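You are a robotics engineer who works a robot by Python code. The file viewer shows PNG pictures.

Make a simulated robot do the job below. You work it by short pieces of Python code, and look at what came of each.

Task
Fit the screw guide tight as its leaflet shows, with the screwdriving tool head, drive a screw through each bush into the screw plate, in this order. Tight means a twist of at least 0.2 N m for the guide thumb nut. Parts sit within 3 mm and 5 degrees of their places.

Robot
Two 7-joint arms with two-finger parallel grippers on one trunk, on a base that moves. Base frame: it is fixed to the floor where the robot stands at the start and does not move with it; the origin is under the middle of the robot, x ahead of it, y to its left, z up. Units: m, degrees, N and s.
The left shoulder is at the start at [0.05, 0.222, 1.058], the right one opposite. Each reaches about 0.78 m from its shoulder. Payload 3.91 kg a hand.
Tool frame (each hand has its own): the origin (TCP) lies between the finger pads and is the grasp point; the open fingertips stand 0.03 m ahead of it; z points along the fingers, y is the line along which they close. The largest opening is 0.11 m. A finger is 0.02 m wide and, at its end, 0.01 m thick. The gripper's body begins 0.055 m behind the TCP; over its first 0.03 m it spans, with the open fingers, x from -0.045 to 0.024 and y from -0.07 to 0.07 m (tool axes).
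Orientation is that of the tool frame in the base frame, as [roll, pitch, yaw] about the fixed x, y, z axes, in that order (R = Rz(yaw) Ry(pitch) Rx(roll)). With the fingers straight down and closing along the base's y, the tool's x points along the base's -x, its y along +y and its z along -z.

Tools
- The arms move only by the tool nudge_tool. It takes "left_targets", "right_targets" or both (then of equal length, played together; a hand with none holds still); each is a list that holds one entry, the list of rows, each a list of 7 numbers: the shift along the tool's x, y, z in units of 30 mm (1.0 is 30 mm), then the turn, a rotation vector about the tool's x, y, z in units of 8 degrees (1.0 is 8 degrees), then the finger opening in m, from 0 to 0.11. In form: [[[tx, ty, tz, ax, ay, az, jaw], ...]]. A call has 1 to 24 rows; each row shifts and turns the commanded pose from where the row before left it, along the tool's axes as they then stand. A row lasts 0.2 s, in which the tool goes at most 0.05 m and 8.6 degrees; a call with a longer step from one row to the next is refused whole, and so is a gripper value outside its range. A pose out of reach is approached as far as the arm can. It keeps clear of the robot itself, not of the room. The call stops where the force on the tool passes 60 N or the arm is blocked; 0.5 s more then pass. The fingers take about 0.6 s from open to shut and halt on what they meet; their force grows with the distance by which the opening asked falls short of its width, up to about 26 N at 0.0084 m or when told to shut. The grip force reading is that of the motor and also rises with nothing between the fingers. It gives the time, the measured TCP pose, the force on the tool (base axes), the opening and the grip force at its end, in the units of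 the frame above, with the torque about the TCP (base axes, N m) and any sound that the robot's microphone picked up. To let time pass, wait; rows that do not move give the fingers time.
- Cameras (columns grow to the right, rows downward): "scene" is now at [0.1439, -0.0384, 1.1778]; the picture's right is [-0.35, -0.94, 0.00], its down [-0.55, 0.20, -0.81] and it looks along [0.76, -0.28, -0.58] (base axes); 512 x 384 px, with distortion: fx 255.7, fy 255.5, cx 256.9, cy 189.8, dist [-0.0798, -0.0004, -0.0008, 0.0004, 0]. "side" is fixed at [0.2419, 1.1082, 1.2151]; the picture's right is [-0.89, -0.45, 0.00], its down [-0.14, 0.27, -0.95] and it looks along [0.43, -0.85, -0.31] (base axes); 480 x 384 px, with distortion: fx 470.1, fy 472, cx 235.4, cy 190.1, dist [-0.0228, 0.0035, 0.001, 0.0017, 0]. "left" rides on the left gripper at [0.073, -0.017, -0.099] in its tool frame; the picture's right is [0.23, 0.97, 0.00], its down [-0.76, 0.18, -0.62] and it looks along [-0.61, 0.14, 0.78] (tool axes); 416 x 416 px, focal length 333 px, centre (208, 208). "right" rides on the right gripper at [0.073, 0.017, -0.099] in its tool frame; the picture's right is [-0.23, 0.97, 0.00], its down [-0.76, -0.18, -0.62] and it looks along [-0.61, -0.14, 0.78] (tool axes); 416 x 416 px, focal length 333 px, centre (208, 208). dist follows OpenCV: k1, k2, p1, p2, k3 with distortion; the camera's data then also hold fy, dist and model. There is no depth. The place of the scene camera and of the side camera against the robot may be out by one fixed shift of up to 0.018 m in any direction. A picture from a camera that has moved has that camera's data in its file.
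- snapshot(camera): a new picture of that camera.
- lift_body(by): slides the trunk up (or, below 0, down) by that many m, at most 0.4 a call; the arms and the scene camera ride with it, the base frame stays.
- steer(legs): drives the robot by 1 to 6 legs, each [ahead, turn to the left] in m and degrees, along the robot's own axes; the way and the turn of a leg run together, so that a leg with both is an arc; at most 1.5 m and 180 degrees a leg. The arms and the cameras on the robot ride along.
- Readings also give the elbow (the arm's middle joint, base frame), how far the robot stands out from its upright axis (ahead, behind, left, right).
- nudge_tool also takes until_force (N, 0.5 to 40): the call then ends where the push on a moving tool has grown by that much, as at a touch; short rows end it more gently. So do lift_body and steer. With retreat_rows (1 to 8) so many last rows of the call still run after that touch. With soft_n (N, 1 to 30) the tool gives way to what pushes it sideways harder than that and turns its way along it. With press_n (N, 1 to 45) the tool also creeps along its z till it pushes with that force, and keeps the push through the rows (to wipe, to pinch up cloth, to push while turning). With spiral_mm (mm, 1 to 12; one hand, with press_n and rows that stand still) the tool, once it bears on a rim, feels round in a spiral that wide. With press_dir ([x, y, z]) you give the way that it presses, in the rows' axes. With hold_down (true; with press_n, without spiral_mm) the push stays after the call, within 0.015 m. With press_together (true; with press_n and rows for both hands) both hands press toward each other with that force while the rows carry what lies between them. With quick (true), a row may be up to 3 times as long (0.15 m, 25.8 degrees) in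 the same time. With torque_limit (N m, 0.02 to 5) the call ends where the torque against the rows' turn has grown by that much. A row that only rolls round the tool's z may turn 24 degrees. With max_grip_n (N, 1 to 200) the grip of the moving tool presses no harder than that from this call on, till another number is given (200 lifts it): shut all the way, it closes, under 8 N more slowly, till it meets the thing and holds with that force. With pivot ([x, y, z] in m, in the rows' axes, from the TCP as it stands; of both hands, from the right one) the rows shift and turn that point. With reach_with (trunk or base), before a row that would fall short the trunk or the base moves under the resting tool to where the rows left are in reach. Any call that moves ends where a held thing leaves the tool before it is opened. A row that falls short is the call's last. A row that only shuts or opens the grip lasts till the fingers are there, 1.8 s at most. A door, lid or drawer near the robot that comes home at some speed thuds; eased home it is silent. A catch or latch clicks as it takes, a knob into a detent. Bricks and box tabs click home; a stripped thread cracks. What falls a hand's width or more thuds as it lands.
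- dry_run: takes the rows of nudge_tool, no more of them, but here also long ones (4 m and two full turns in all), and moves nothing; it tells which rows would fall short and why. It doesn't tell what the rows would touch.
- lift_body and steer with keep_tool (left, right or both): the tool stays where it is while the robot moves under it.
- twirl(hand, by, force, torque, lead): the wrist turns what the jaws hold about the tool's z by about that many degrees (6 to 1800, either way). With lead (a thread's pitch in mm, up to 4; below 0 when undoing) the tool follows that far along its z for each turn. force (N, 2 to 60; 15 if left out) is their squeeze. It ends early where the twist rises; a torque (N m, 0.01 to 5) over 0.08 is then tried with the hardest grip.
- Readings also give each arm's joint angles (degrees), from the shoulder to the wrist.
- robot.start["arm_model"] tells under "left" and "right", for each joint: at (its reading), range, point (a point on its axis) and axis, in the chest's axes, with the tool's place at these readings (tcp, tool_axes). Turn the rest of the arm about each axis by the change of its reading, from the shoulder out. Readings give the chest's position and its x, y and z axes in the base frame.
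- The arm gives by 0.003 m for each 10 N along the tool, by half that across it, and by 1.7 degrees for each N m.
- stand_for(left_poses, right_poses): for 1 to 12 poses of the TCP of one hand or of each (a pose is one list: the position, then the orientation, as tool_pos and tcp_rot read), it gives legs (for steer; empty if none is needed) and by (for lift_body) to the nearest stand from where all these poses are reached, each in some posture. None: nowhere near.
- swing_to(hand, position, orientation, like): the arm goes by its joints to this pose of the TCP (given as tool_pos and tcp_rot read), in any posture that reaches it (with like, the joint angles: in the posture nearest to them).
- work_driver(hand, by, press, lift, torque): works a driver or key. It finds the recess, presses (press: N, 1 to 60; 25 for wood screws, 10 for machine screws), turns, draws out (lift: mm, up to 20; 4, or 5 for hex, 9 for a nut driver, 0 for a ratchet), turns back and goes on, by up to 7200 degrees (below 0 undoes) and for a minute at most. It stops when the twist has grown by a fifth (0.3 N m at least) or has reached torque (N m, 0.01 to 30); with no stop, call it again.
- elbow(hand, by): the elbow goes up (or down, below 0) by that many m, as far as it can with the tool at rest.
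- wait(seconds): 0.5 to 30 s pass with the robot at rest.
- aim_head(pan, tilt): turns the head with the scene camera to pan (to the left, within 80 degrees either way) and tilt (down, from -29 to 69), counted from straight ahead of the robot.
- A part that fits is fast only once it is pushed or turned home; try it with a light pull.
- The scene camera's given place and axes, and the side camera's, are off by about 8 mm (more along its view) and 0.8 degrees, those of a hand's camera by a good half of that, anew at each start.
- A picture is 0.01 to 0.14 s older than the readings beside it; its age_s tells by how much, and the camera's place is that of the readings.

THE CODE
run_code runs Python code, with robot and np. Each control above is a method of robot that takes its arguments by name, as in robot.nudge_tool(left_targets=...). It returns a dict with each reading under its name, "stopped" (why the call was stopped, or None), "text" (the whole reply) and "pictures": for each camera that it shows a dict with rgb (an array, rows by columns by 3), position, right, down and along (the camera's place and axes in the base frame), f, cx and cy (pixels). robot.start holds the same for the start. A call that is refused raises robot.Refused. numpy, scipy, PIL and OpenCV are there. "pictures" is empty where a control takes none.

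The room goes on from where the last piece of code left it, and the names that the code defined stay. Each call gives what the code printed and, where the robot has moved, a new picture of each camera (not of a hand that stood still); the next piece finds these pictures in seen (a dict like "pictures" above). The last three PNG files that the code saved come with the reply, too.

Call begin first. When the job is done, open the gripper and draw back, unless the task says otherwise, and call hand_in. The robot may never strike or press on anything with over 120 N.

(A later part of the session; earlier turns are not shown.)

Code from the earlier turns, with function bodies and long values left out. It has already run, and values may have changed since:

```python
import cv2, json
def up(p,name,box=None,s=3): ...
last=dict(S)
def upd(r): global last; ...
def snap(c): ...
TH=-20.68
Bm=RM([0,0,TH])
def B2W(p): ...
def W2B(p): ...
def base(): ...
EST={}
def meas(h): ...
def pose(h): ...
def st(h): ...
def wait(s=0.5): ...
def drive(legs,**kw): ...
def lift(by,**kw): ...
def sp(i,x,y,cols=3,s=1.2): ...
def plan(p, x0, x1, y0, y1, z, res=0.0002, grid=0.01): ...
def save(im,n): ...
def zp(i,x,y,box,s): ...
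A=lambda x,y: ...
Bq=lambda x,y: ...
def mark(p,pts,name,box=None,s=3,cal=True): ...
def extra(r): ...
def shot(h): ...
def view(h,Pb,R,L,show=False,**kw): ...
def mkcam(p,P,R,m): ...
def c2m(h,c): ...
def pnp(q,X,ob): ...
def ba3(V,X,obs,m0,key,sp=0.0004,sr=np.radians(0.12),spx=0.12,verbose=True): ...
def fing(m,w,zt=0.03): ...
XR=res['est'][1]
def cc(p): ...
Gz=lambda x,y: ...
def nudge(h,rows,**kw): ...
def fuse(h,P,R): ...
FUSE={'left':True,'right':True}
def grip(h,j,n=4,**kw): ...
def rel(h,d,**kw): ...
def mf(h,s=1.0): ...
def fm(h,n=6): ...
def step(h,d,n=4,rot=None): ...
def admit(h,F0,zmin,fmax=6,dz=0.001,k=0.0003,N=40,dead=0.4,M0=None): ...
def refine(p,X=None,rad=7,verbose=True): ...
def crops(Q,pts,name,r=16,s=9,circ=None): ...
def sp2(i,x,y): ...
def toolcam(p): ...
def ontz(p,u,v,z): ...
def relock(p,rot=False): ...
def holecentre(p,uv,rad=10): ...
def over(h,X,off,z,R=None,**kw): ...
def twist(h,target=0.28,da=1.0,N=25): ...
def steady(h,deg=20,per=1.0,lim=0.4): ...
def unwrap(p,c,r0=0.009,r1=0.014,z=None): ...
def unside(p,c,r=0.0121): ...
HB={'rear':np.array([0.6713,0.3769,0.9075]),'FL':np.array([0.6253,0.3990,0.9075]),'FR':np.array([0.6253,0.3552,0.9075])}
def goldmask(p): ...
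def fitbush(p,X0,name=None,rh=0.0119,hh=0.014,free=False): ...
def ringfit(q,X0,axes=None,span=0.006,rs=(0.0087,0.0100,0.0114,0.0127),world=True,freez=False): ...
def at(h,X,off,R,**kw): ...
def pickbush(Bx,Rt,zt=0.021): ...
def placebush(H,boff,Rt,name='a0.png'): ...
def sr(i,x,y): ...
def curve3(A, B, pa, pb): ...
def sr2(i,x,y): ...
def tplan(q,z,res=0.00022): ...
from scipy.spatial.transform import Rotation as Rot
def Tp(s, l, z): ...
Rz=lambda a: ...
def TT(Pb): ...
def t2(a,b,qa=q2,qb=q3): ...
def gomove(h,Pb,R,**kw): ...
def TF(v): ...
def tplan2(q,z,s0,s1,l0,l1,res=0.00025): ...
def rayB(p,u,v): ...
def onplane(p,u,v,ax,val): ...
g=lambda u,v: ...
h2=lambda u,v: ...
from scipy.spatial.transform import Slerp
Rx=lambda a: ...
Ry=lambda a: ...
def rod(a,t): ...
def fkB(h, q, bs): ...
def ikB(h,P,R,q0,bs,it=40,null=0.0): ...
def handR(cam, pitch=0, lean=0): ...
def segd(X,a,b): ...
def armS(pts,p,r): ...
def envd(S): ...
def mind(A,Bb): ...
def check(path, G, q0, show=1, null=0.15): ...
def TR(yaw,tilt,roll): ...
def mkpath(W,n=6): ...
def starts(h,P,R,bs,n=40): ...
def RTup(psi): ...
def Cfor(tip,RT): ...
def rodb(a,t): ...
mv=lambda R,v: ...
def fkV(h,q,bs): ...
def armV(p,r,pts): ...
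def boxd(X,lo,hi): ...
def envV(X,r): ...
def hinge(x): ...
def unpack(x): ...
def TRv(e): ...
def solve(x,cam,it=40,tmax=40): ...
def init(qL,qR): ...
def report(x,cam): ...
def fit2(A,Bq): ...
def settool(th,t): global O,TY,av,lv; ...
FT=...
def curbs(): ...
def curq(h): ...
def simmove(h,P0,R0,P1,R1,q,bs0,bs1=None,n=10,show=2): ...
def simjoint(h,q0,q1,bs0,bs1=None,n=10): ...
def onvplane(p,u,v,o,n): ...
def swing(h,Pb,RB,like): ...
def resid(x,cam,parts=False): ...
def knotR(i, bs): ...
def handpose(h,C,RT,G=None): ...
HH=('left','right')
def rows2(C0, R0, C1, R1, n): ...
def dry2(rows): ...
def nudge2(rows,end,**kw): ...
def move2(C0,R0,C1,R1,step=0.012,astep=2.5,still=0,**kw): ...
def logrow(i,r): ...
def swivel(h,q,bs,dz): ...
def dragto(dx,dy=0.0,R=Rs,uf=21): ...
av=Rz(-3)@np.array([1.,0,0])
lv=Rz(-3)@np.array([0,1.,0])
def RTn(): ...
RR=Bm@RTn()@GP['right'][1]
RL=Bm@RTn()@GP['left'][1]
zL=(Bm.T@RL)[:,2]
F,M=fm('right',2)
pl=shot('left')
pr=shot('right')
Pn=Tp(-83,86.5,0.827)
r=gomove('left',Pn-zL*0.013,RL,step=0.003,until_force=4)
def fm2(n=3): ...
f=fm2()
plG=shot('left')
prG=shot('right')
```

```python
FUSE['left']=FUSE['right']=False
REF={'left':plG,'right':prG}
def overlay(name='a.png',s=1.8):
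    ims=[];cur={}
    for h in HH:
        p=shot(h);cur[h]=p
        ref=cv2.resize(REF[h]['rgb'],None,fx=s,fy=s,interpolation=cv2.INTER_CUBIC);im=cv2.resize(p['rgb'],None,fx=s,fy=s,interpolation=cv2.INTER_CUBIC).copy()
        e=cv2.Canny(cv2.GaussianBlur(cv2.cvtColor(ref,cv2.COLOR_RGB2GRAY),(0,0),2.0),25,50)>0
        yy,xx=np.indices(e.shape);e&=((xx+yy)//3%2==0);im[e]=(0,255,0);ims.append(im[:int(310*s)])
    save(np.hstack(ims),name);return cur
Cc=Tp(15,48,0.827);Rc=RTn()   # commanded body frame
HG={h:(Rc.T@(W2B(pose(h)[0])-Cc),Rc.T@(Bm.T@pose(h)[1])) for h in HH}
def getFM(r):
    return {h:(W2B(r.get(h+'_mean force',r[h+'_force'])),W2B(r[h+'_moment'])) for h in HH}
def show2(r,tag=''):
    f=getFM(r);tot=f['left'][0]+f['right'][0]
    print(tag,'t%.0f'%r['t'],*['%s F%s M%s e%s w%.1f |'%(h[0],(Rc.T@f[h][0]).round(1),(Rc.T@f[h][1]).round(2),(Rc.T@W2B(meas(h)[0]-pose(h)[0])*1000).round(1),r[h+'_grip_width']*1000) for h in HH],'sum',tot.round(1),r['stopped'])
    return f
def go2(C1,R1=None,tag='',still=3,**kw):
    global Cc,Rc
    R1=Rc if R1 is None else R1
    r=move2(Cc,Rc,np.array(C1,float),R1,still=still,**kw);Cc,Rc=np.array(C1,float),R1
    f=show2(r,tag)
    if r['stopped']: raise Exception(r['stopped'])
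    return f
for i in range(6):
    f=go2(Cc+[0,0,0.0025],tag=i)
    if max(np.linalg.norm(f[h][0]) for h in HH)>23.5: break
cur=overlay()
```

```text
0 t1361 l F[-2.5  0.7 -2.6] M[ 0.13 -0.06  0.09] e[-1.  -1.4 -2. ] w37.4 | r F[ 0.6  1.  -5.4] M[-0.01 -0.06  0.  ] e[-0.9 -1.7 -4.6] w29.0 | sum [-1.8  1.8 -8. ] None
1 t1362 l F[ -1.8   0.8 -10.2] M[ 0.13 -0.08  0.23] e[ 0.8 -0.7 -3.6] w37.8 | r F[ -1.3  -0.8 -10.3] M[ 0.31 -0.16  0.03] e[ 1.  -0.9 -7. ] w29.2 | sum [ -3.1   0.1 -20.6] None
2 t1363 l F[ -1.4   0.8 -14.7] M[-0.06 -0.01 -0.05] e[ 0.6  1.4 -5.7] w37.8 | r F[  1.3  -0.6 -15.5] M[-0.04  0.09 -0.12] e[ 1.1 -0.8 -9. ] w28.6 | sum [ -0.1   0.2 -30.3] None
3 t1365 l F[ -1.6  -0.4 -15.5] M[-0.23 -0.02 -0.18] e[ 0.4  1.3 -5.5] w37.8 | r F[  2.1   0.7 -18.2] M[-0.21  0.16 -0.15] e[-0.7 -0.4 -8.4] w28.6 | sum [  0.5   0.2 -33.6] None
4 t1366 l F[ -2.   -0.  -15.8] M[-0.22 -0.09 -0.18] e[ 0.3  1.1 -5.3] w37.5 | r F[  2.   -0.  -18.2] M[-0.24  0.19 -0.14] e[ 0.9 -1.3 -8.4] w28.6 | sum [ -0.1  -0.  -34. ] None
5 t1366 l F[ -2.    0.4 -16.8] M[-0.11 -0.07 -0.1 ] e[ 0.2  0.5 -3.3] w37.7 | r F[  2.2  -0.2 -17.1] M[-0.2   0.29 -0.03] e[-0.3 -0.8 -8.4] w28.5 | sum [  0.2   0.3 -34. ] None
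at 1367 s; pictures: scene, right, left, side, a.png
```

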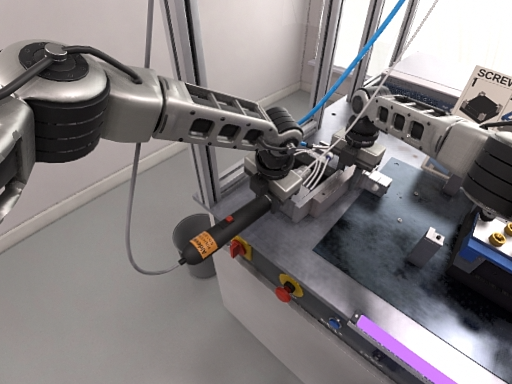

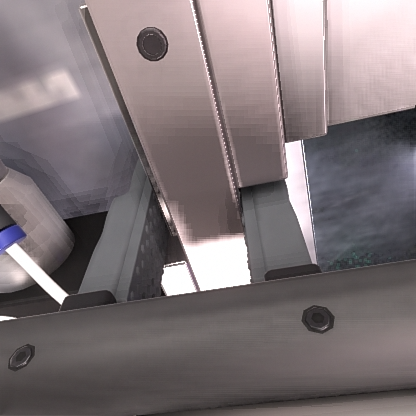

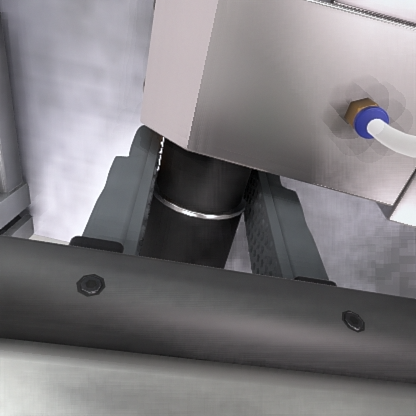

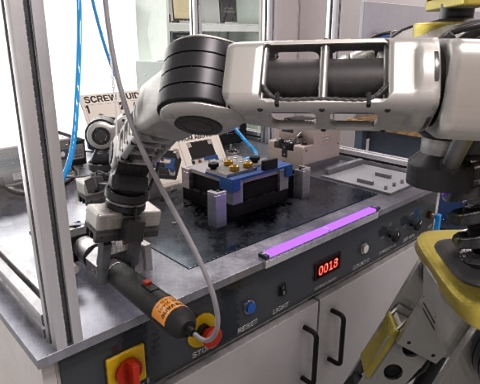

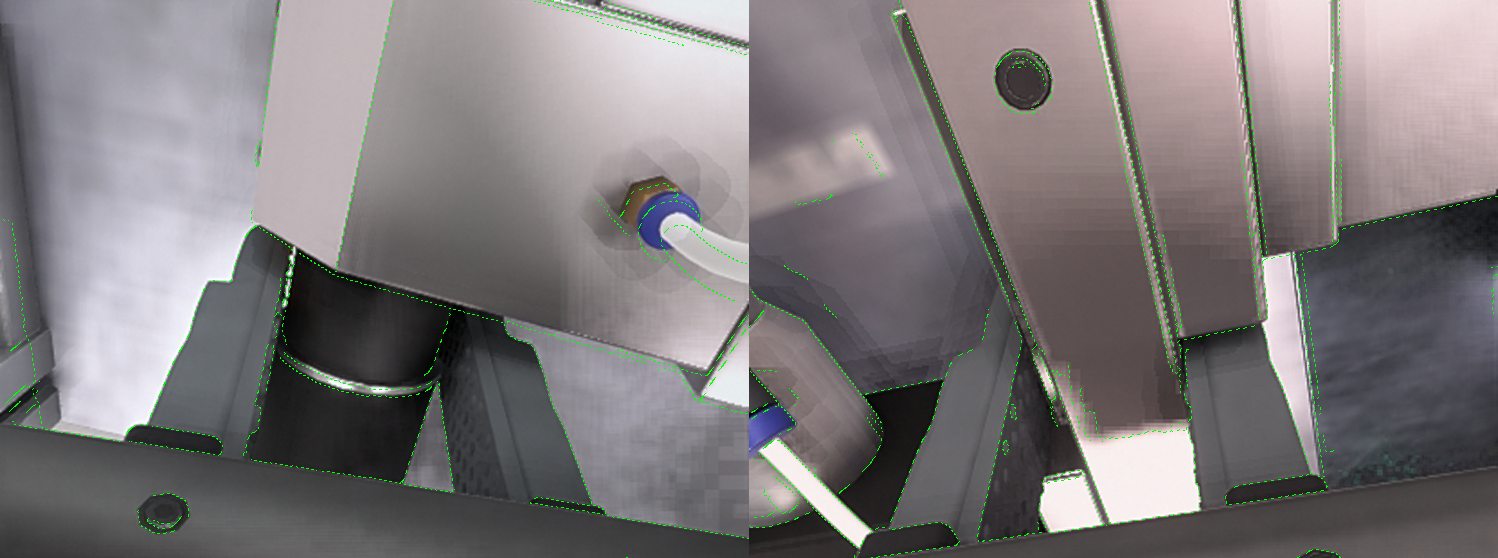

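```python
REF0=dict(REF);REF=dict(cur)
for i in range(3):
    r=wait(4);show2(r,i)
cur=overlay()
```

```text
0 t1371 l F[ -1.8   0.4 -17.6] M[-0.13 -0.07 -0.05] e[ 0.3  0.4 -3.4] w37.8 | r F[  2.   -0.4 -16.9] M[-0.22  0.23 -0.01] e[-0.2 -0.9 -8.6] w28.6 | sum [  0.2  -0.  -34.5] None
1 t1375 l F[ -2.    0.4 -17.4] M[-0.1  -0.08 -0.12] e[ 0.3  0.4 -3.3] w37.8 | r F[  2.2  -0.3 -17.1] M[-0.24  0.23 -0.04] e[-0.2 -0.9 -8.7] w28.6 | sum [  0.2   0.1 -34.5] None
2 t1379 l F[ -2.    0.3 -17.3] M[-0.12 -0.05 -0.17] e[ 0.3  0.4 -3.3] w37.8 | r F[  2.1  -0.3 -17.3] M[-0.23  0.23 -0.04] e[-0.2 -0.9 -8.7] w28.6 | sum [  0.1   0.1 -34.6] None
at 1379 s; pictures: scene, side, a.png
```

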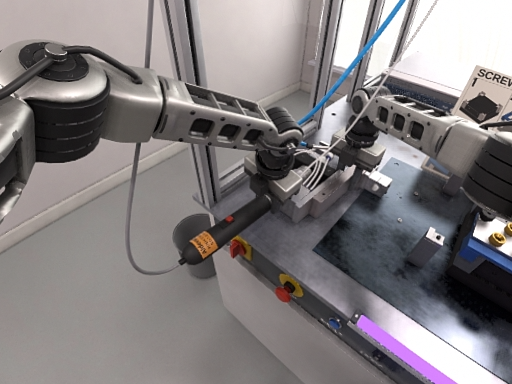

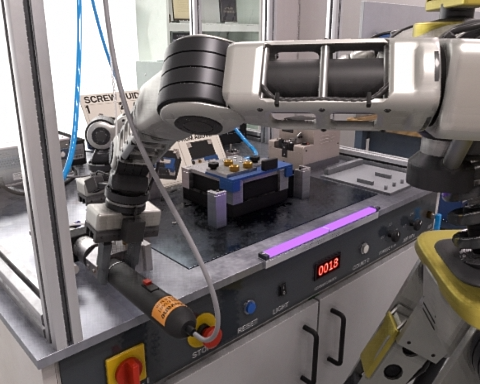

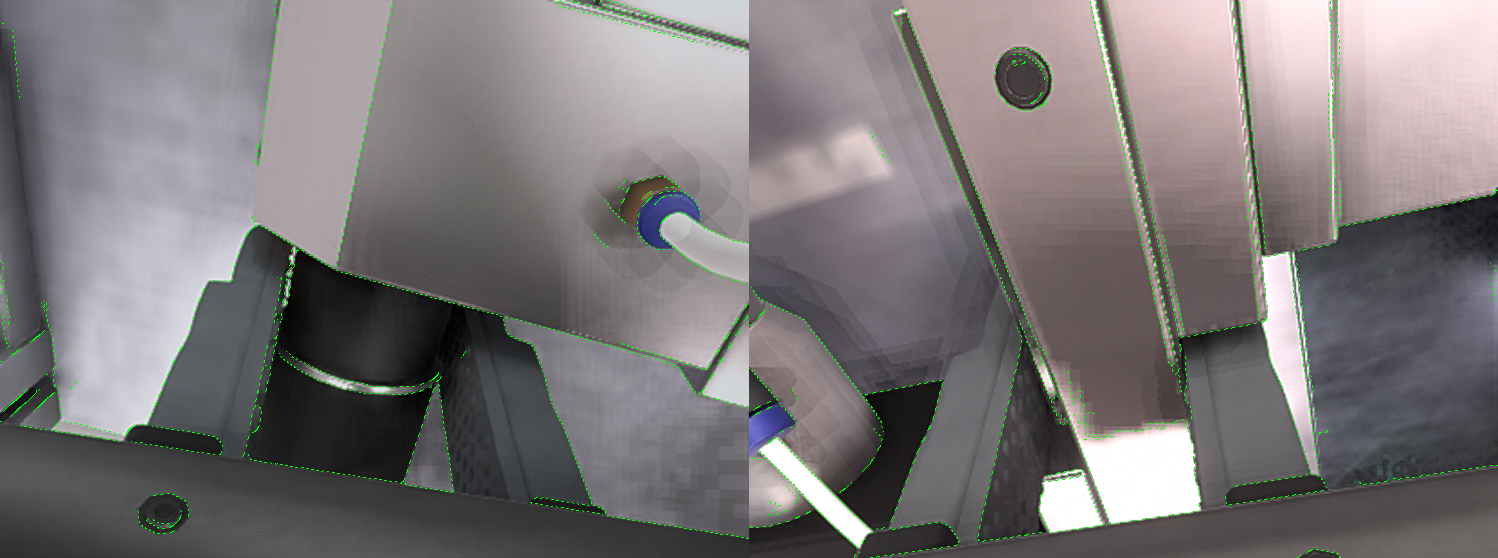

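```python
REF=dict(REF0)
bsA=curbs();print(bsA)
for i in range(4):
    C,RT=knotR(i,bsA);print(i,C.round(3),Rot.from_matrix(RT).as_euler('ZYX',degrees=True).round(1))
print(Cc,Rot.from_matrix(Rc).as_euler('ZYX',degrees=True).round(1))
def balance(f,k=0.00022,dead=1.5):
    # relieve the push/pull between the hands along the line of the grips, by moving the left hand
    d=W2B(pose('right')[0]-pose('left')[0]);d/=np.linalg.norm(d)
    fi=(f['left'][0]-f['right'][0])@d/2
    if abs(fi)>dead:
        step('left',d*np.clip(fi*k*2,-0.002,0.002),n=2);print('     relieved %.1f N'%fi)
PATH=[(Cc.copy(),Rc.copy())]
def seg(C1,R1,n=1,tag='',step=0.006,astep=1.2):
    C0,R0=Cc.copy(),Rc.copy();sl=Slerp([0,1],Rot.from_matrix([R0,R1]))
    for t in np.arange(1,n+1)/n:
        f=go2(C0*(1-t)+np.array(C1)*t,sl(t).as_matrix(),tag=tag,step=step,astep=astep)
        tot=f['left'][0]+f['right'][0]
        if np.linalg.norm(tot-[0,0,-34.5])>4.5: raise Exception('outside force')
        balance(f)
    PATH.append((Cc.copy(),Rc.copy()))
seg(Cc+[0,0,0.055],Rc,2,'k1')
cur=overlay();st('left');st('right')
```

```text
(np.float64(0.07796759443392687), np.float64(0.4515272131535226), 43.18, np.float64(1.1665999999999999))
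0 [0.578 0.746 0.829] [-4.1 -0.   0. ]
1 [0.578 0.742 0.897] [-4.3  0.   0.3]
2 [0.578 0.74  0.97 ] [-10.1   2.5   8.6]
3 [0.568 0.744 1.048] [-15.3   5.4  17.8]
[0.5772 0.7539 0.842 ] [-3.  0.  0.]
k1 t1380 l F[ -2.5  -0.1 -15. ] M[-0.23 -0.13 -0.11] e[ 0.6  1.7 -0.4] w37.8 | r F[  2.3  -0.5 -19.7] M[-0.32 -0.22 -0.05] e[ 0.2 -0.5 -3.7] w28.6 | sum [ -0.2  -0.6 -34.7] None
     relieved -2.3 N
k1 t1383 l F[ -1.4  -0.1 -15.4] M[-0.12 -0.02 -0.07] e[ 1.1  0.2 -1.6] w37.8 | r F[  1.2  -0.2 -19.5] M[-0.39 -0.28 -0.07] e[-0.2 -0.7 -1. ] w28.5 | sum [ -0.2  -0.3 -34.9] None
left B [0.4789 0.7956 0.91  ] meas-est [ 1.2  0.1 -1.6] z [ 0.114  0.168 -0.979] yaw 176.99 F [ -1.7  -0.9 -16.5] M [-0.12 -0.01 -0.07] w 0.0378 gf 26.0 q [98, -1, -118, 65, -81, 64, 19] gap 0.11 stop None
right B [0.6741 0.7047 0.9071] meas-est [-0.3 -0.7 -1. ] z [ 0.001  0.001 -1.   ] yaw 177.03 F [  2.3  -0.6 -18.9] M [-0.4  -0.26 -0.07] w 0.0285 gf 26.3 q [79, 19, -78, 41, 77, -87, -112] gap 0.578 stop None
at 1384 s; pictures: scene, right, left, side, a.png
```

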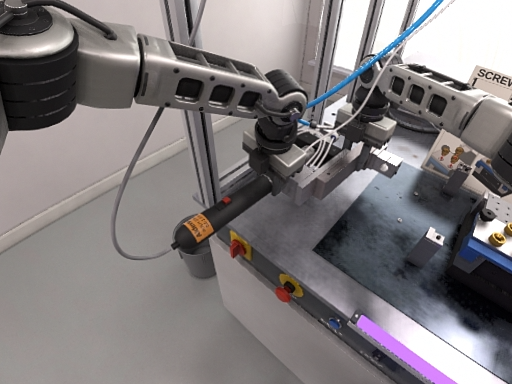

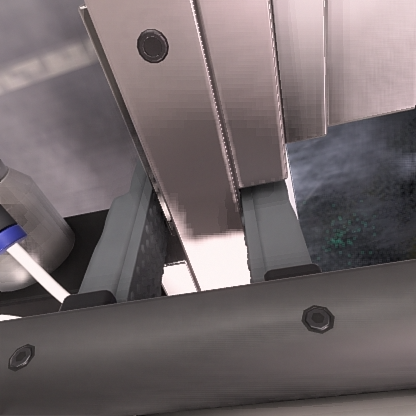

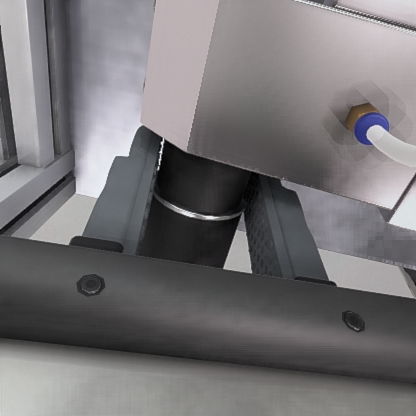

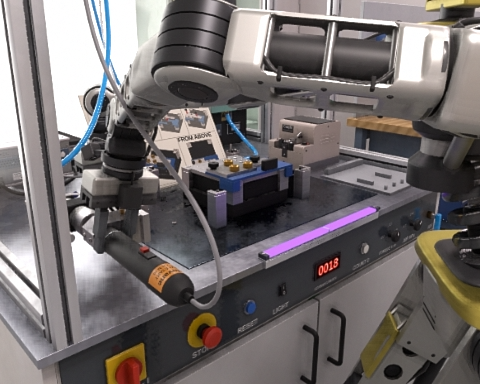

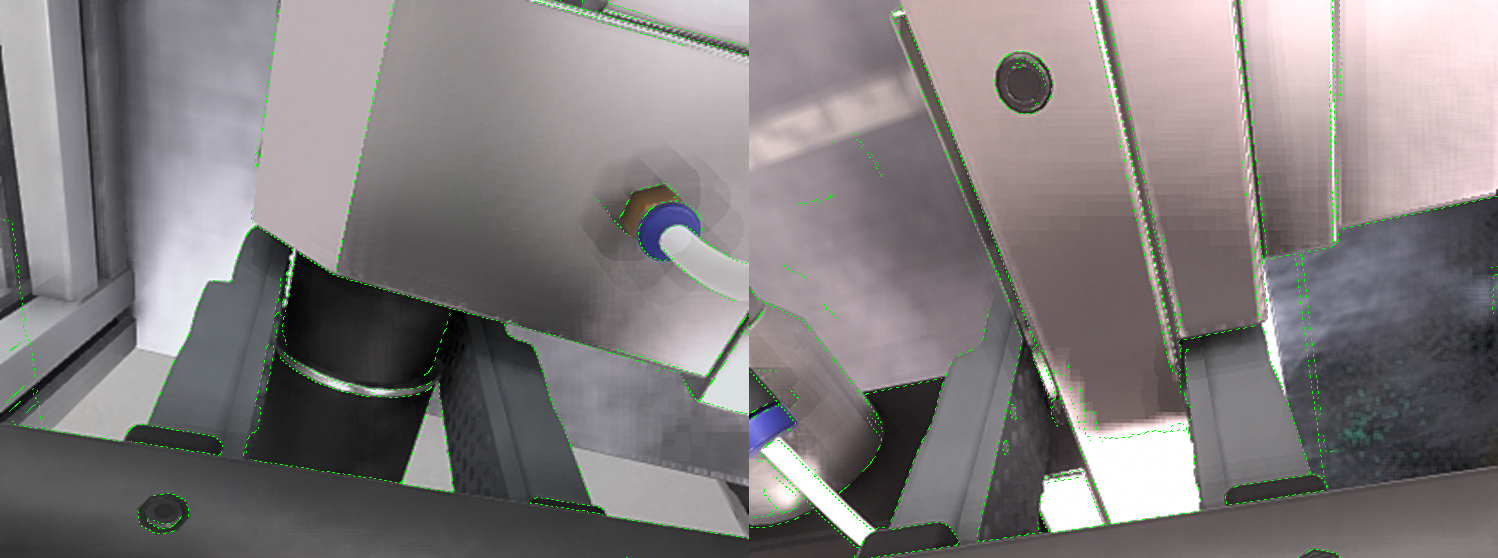

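```python
def balance(f,k=0.00022,dead=1.5):
    d=W2B(pose('right')[0]-pose('left')[0]);d/=np.linalg.norm(d)
    fi=(f['left'][0]-f['right'][0])@d/2
    if abs(fi)>dead:
        step('left',d*np.clip(fi*k*2,-0.002,0.002),n=2);print('     relieved %.1f N'%fi)
    for h in HH:
        y=(Bm.T@pose(h)[1])[:,1];m=f[h][1]@y
        if abs(m)>0.17: step(h,np.zeros(3),n=2,rot=y*np.clip(m*1.5,-0.5,0.5));print('     untwisted',h,round(m,2))
f=show2(wait(0.5));balance(f);show2(wait(0.5))
seg(*knotR(2,bsA),2,'k2');seg(*knotR(3,bsA),2,'k3')
cur=overlay();st('left');st('right')
```

```text
t1384 l F[ -2.3  -0.1 -15.3] M[-0.09 -0.14 -0.07] e[ 1.3  0.4 -1.6] w37.4 | r F[  2.7   0.2 -19.3] M[-0.48 -0.23 -0.13] e[-0.2 -0.6 -1. ] w28.6 | sum [  0.4   0.1 -34.6] None
     relieved -2.2 N
     untwisted right 0.23
 t1386 l F[ -2.   -0.5 -16.8] M[-0.02 -0.05 -0.02] e[ 0.6  0.7 -1.7] w37.4 | r F[  1.8   0.5 -18. ] M[-0.45 -0.02 -0.23] e[-1.2 -0.5 -0.7] w28.6 | sum [ -0.2  -0.1 -34.8] None
k2 t1388 l F[ -0.4  -2.9 -16.8] M[-0.01 -0.09 -0.03] e[ 2.  -0.1 -2.5] w37.4 | r F[  1.   0. -18.] M[-0.43 -0.01 -0.34] e[-2.   0.3 -0.3] w28.6 | sum [ -0.1  -0.2 -34.9] None
k2 t1390 l F[  1.7  -4.  -16. ] M[-0.07 -0.11 -0.12] e[ 3.2  1.4 -0.2] w37.4 | r F[ -0.4  -0.9 -18.6] M[-0.46 -0.11 -0.24] e[-1.1 -0.9  0.7] w28.6 | sum [ -0.2   0.4 -35. ] None
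     relieved 1.5 N
k3 t1393 l F[  0.4  -5.  -15.9] M[-0.19 -0.18  0.05] e[ 1.   1.7 -1.9] w37.4 | r F[  1.5  -2.9 -18.1] M[-0.44 -0.11 -0.33] e[-1.  -0.7  0.1] w28.6 | sum [ -0.5   0.3 -35. ] None
k3 t1396 l F[  1.9  -6.4 -15.9] M[-0.18 -0.13  0.13] e[0.7 1.4 0.8] w37.5 | r F[  1.2  -4.4 -17.3] M[-0.39  0.06 -0.15] e[-2.   0.  -0.4] w28.6 | sum [ -0.2  -0.1 -35. ] None
left B [0.4818 0.7997 1.0811] meas-est [1.  0.9 1.1] z [ 0.144  0.443 -0.885] yaw 161.80 F [  2.5  -1.  -17.7] M [-0.2  -0.11  0.1 ] w 0.0375 gf 26.9 q [117, -3, -114, 70, -82, 80, 8] gap 0.151 stop None
right B [0.6513 0.6746 1.035 ] meas-est [-1.9  0.7 -0.2] z [ 0.001  0.318 -0.948] yaw 162.96 F [ -2.3   2.2 -16.5] M [-0.36  0.21 -0.09] w 0.0286 gf 26.3 q [80, 40, -66, 76, 83, -87, -88] gap 0.573 stop None
at 1396 s; pictures: scene, right, left, side, a.png
```

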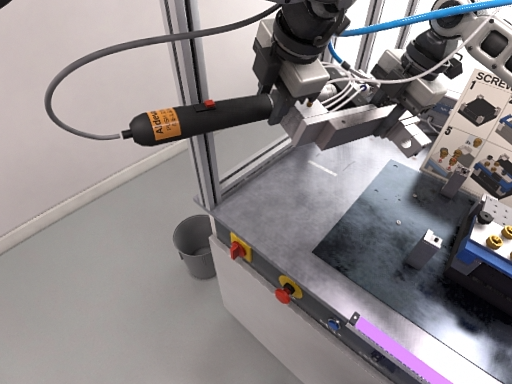

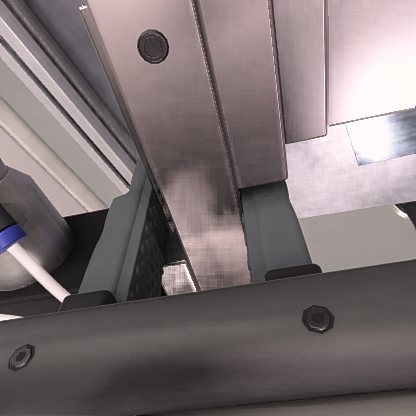

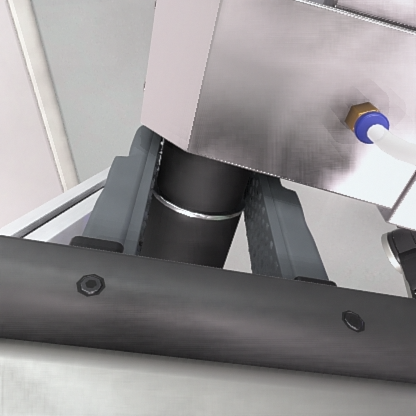

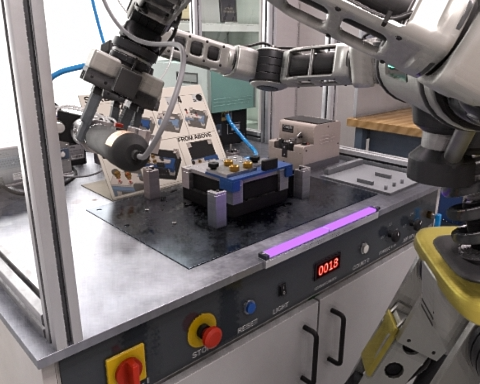

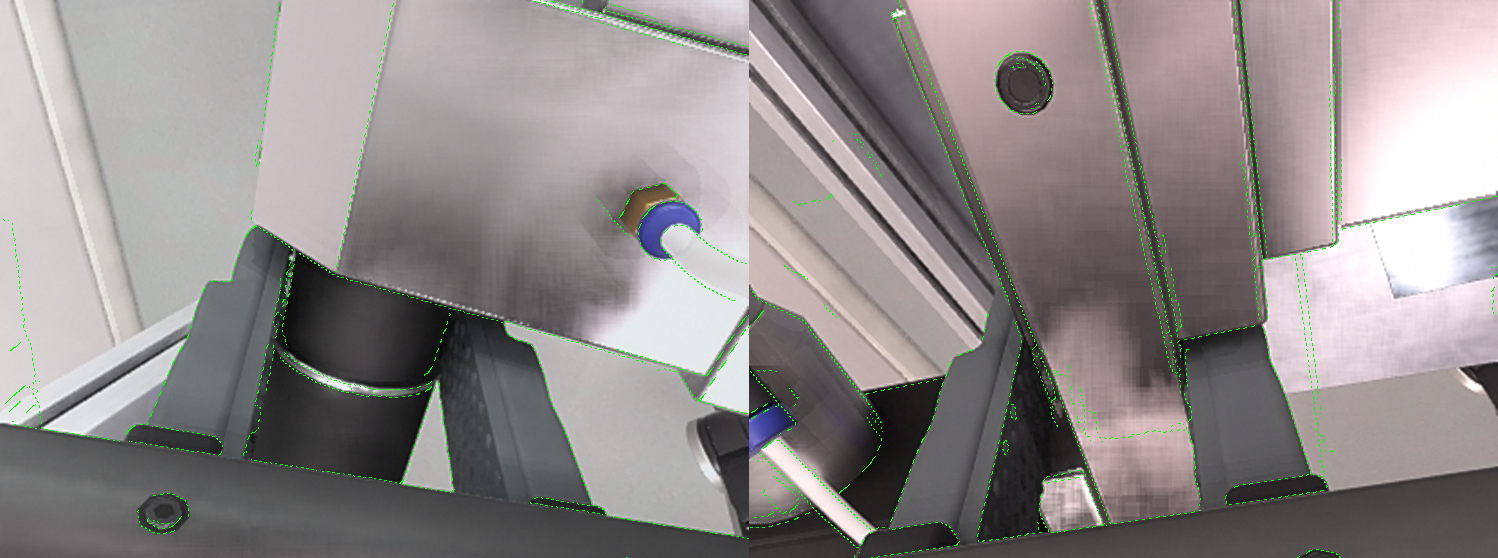

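```python
def bxy():
    x,y,hd=last['robot x, y, heading'];return W2B(np.array([x,y,0.])),hd-TH
def turn2(a):
    global Cc,Rc
    o0,h0=bxy();E={h:(W2B(pose(h)[0]),Bm.T@pose(h)[1]) for h in HH}
    r=upd(robot.steer(legs=[[0,float(a)]]));extra(r);o1,h1=bxy();Rb=Rz(h1-h0)
    for h in HH: EST[h]=(B2W(o1+Rb@(E[h][0]-o0)),Bm@Rb@E[h][1])
    Cc=o1+Rb@(Cc-o0);Rc=Rb@Rc;base()
    if r['stopped']: raise Exception(r['stopped'])
    return show2(wait(0.5),'turn')
f=turn2(-8)
cur=overlay()
```

```text
base B [0.0753 0.4509] heading 34.78 chest 1.1752 stands [0.621, 0.293, 0.293, 0.475]
turn t1398 l F[  2.8  -5.7 -16.2] M[-0.16 -0.08  0.03] e[-3.8  2.3 -0.9] w37.8 | r F[  0.5  -5.  -17.3] M[-0.34  0.01 -0.04] e[-4.5  2.7 -2.2] w28.6 | sum [  0.1   0.  -35.3] None
at 1398 s; pictures: scene, right, left, side, a.png
```

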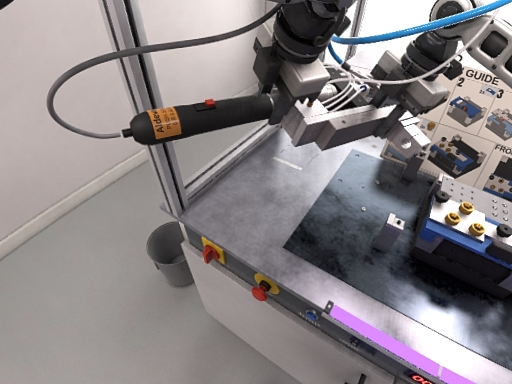

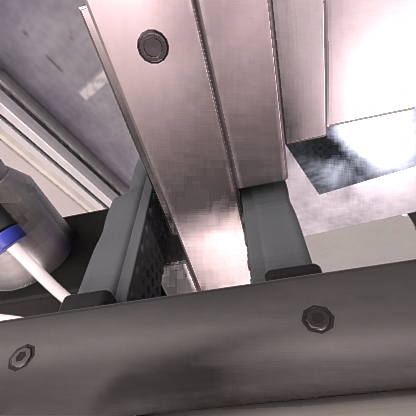

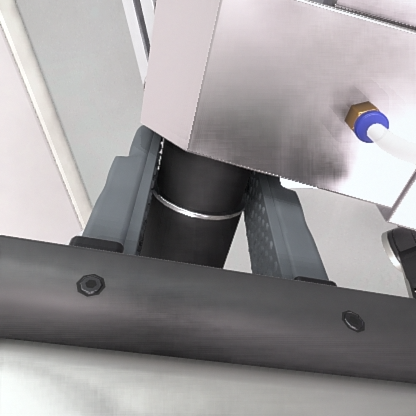

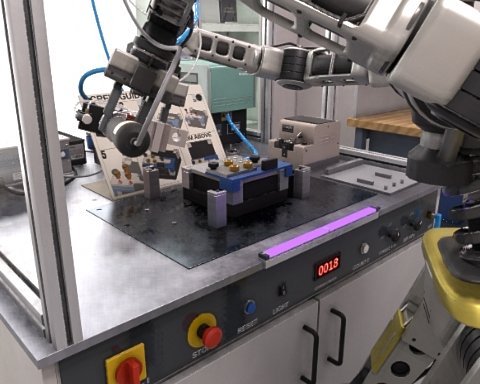

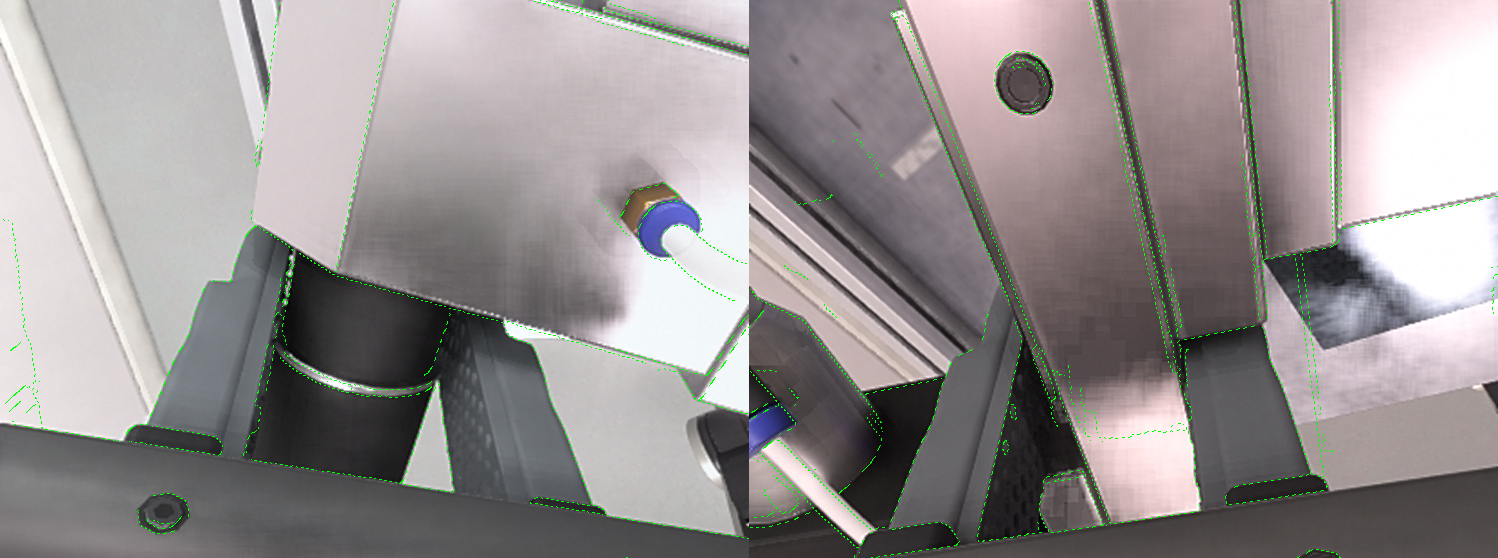

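```python
def recentre():
    global Cc
    d=np.mean([meas(h)[0]-pose(h)[0] for h in HH],0)
    for h in HH: EST[h]=(EST[h][0]+d,EST[h][1])
    Cc=Cc+W2B(d);print('recentred',(W2B(d)*1000).round(1))
f=turn2(-24);recentre()
assert np.linalg.norm(f['left'][0]+f['right'][0]-[0,0,-34.8])<4
ps1=snap('scene');up(ps1,'b.png',None,2)
f=turn2(-25.5);recentre()
cur=overlay();ps=snap('scene');up(ps,'c.png',None,2.4)
```

```text
base B [0.0737 0.45  ] heading 11.18 chest 1.1738 stands [0.621, 0.293, 0.293, 0.474]
turn t1402 l F[  1.6  -6.1 -16.2] M[-0.23 -0.09 -0.02] e[ 0.7  0.6 -0.4] w37.8 | r F[  1.3  -4.8 -17.2] M[-0.28 -0.09 -0.13] e[-0.7 -0.7 -3.1] w28.6 | sum [ -0.4   0.2 -35.3] None
recentred [ 0.2  0.5 -1.7]
base B [0.0752 0.4515] heading -14.420000000000002 chest 1.1741 stands [0.621, 0.293, 0.293, 0.474]
turn t1405 l F[  2.2  -5.6 -15.8] M[-0.37 -0.14 -0.04] e[ 2.4 -1.1  2.2] w37.4 | r F[  0.7  -5.1 -17.3] M[-0.24 -0.1   0.06] e[-0.  -2.4 -0.2] w28.6 | sum [ -0.1   0.4 -34.8] None
recentred [-1.6 -1.8  0.3]
at 1406 s; pictures: scene, right, left, side, b.png, a.png, c.png
```

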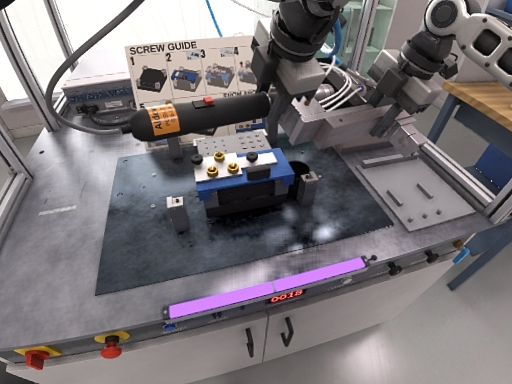

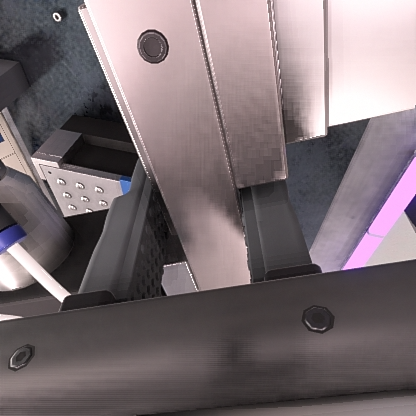

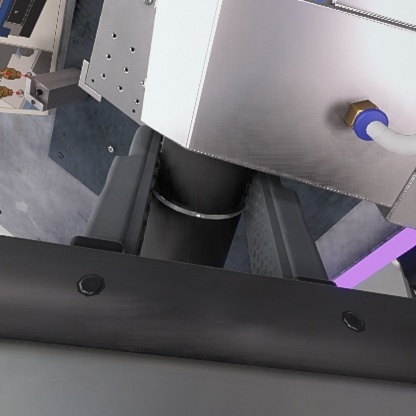

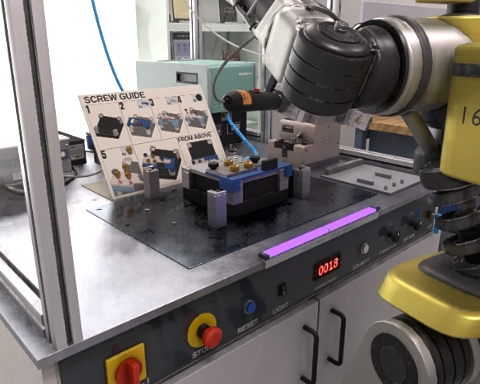

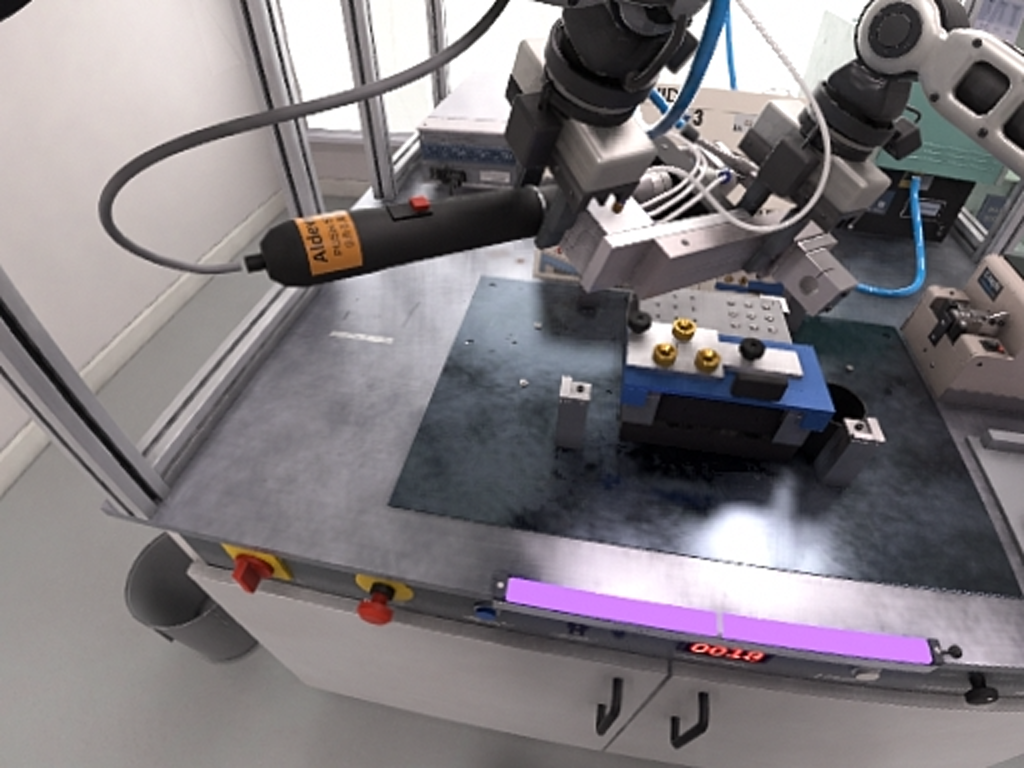

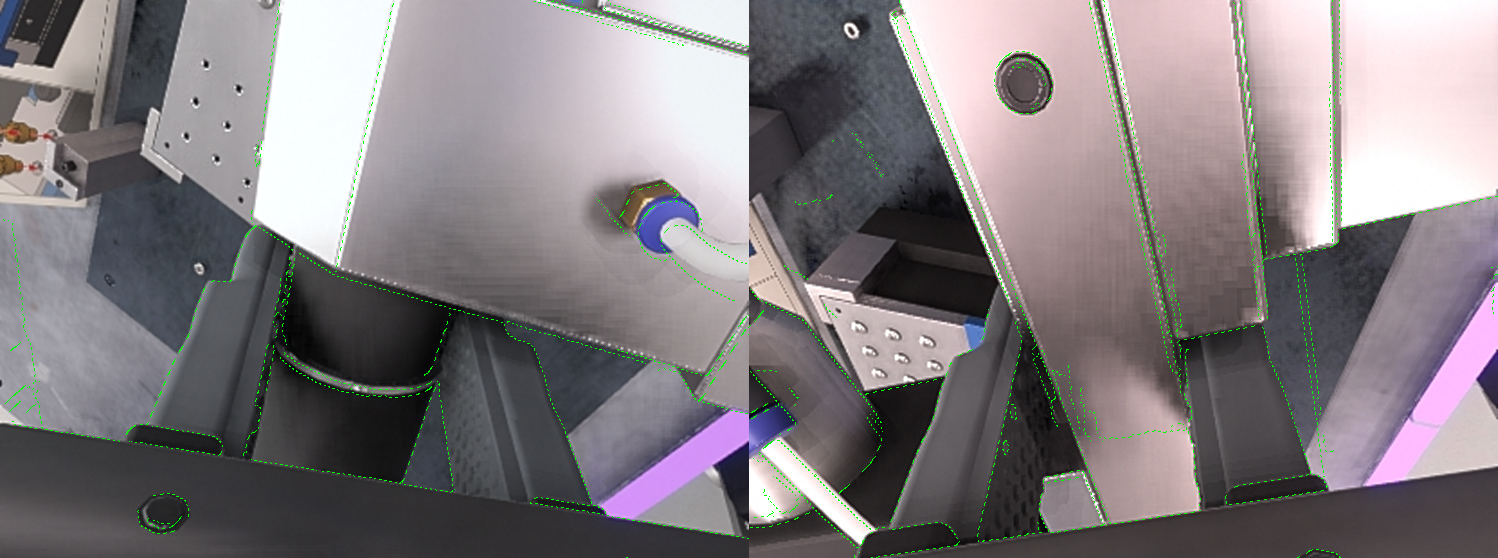

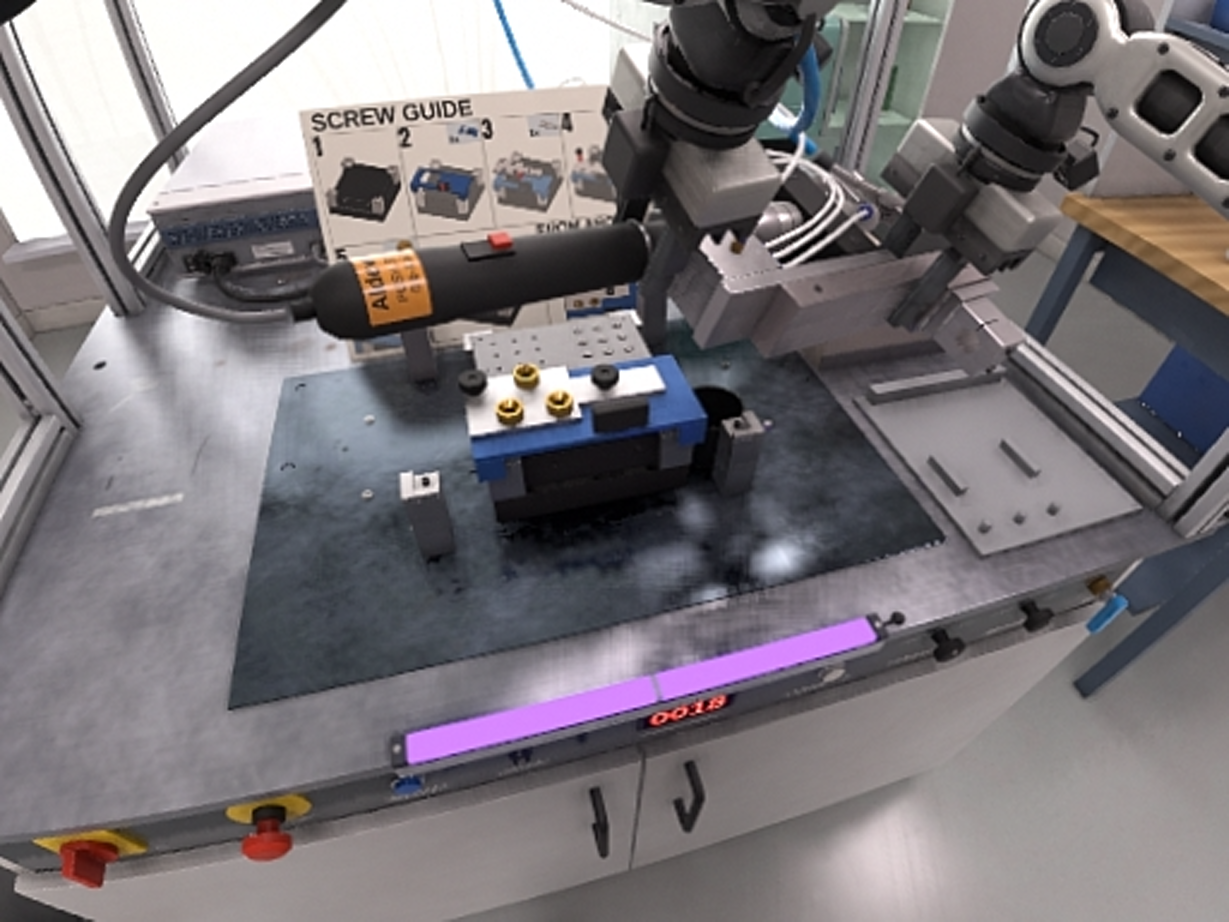

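```python
print(np.array(XR).round(4));print(HB)
p=cur['left']
mark(p,list(XR),'a.png',box=(60,0,180,130),s=8)
HBa=np.array([[*HB[k][:2],0.9195] for k in HB]) if isinstance(HB,dict) else np.array([[h[0],h[1],0.9195] for h in HB])
mark(ps,list(HBa),'b.png',box=(185,135,265,190),s=12,cal=False)
pd=snap('side');mark(pd,list(HBa),'c.png',box=(200,140,280,190),s=12,cal=False)
psB,pdB=ps,pd
st('left');st('right')
```

```text
[[0.7106 0.1113 0.889 ]
 [0.7183 0.1318 0.889 ]
 [0.7261 0.1523 0.8889]
 [0.7321 0.1032 0.889 ]
 [0.7399 0.1237 0.8889]
 [0.7477 0.1442 0.8889]
 [0.7536 0.0951 0.889 ]
 [0.7613 0.1155 0.889 ]
 [0.7691 0.1361 0.889 ]
 [0.7204 0.1684 0.8895]
 [0.7732 0.1474 0.8896]
 [0.6641 0.02   0.8906]
 [0.8041 0.076  0.8889]
 [0.8118 0.0966 0.8889]
 [0.8196 0.1171 0.8889]
 [0.8255 0.068  0.889 ]
 [0.8334 0.0885 0.8889]
 [0.8412 0.1089 0.8889]
 [0.8471 0.0599 0.8889]
 [0.8548 0.0804 0.889 ]
 [0.8627 0.1008 0.8888]]
{'rear': array([0.6713, 0.3769, 0.9075]), 'FL': array([0.6253, 0.399 , 0.9075]), 'FR': array([0.6253, 0.3552, 0.9075])}
left B [0.5871 0.2946 1.0797] meas-est [ 0.6 -1.2  1.2] z [ 0.451  0.116 -0.885] yaw 104.20 F [ -1.1  -0.3 -17.8] M [-0.23  0.32 -0.05] w 0.0374 gf 25.9 q [117, -3, -114, 70, -82, 80, 7] gap 0.307 stop None
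right B [0.5722 0.0845 1.0336] meas-est [-0.6  1.2 -1.2] z [ 0.269  0.169 -0.948] yaw 105.36 F [ -0.4  -0.  -16.9] M [-0.18  0.19  0.05] w 0.0286 gf 26.0 q [80, 40, -65, 75, 84, -88, -88] gap 0.253 stop None
at 1407 s; pictures: a.png, b.png, c.png
```

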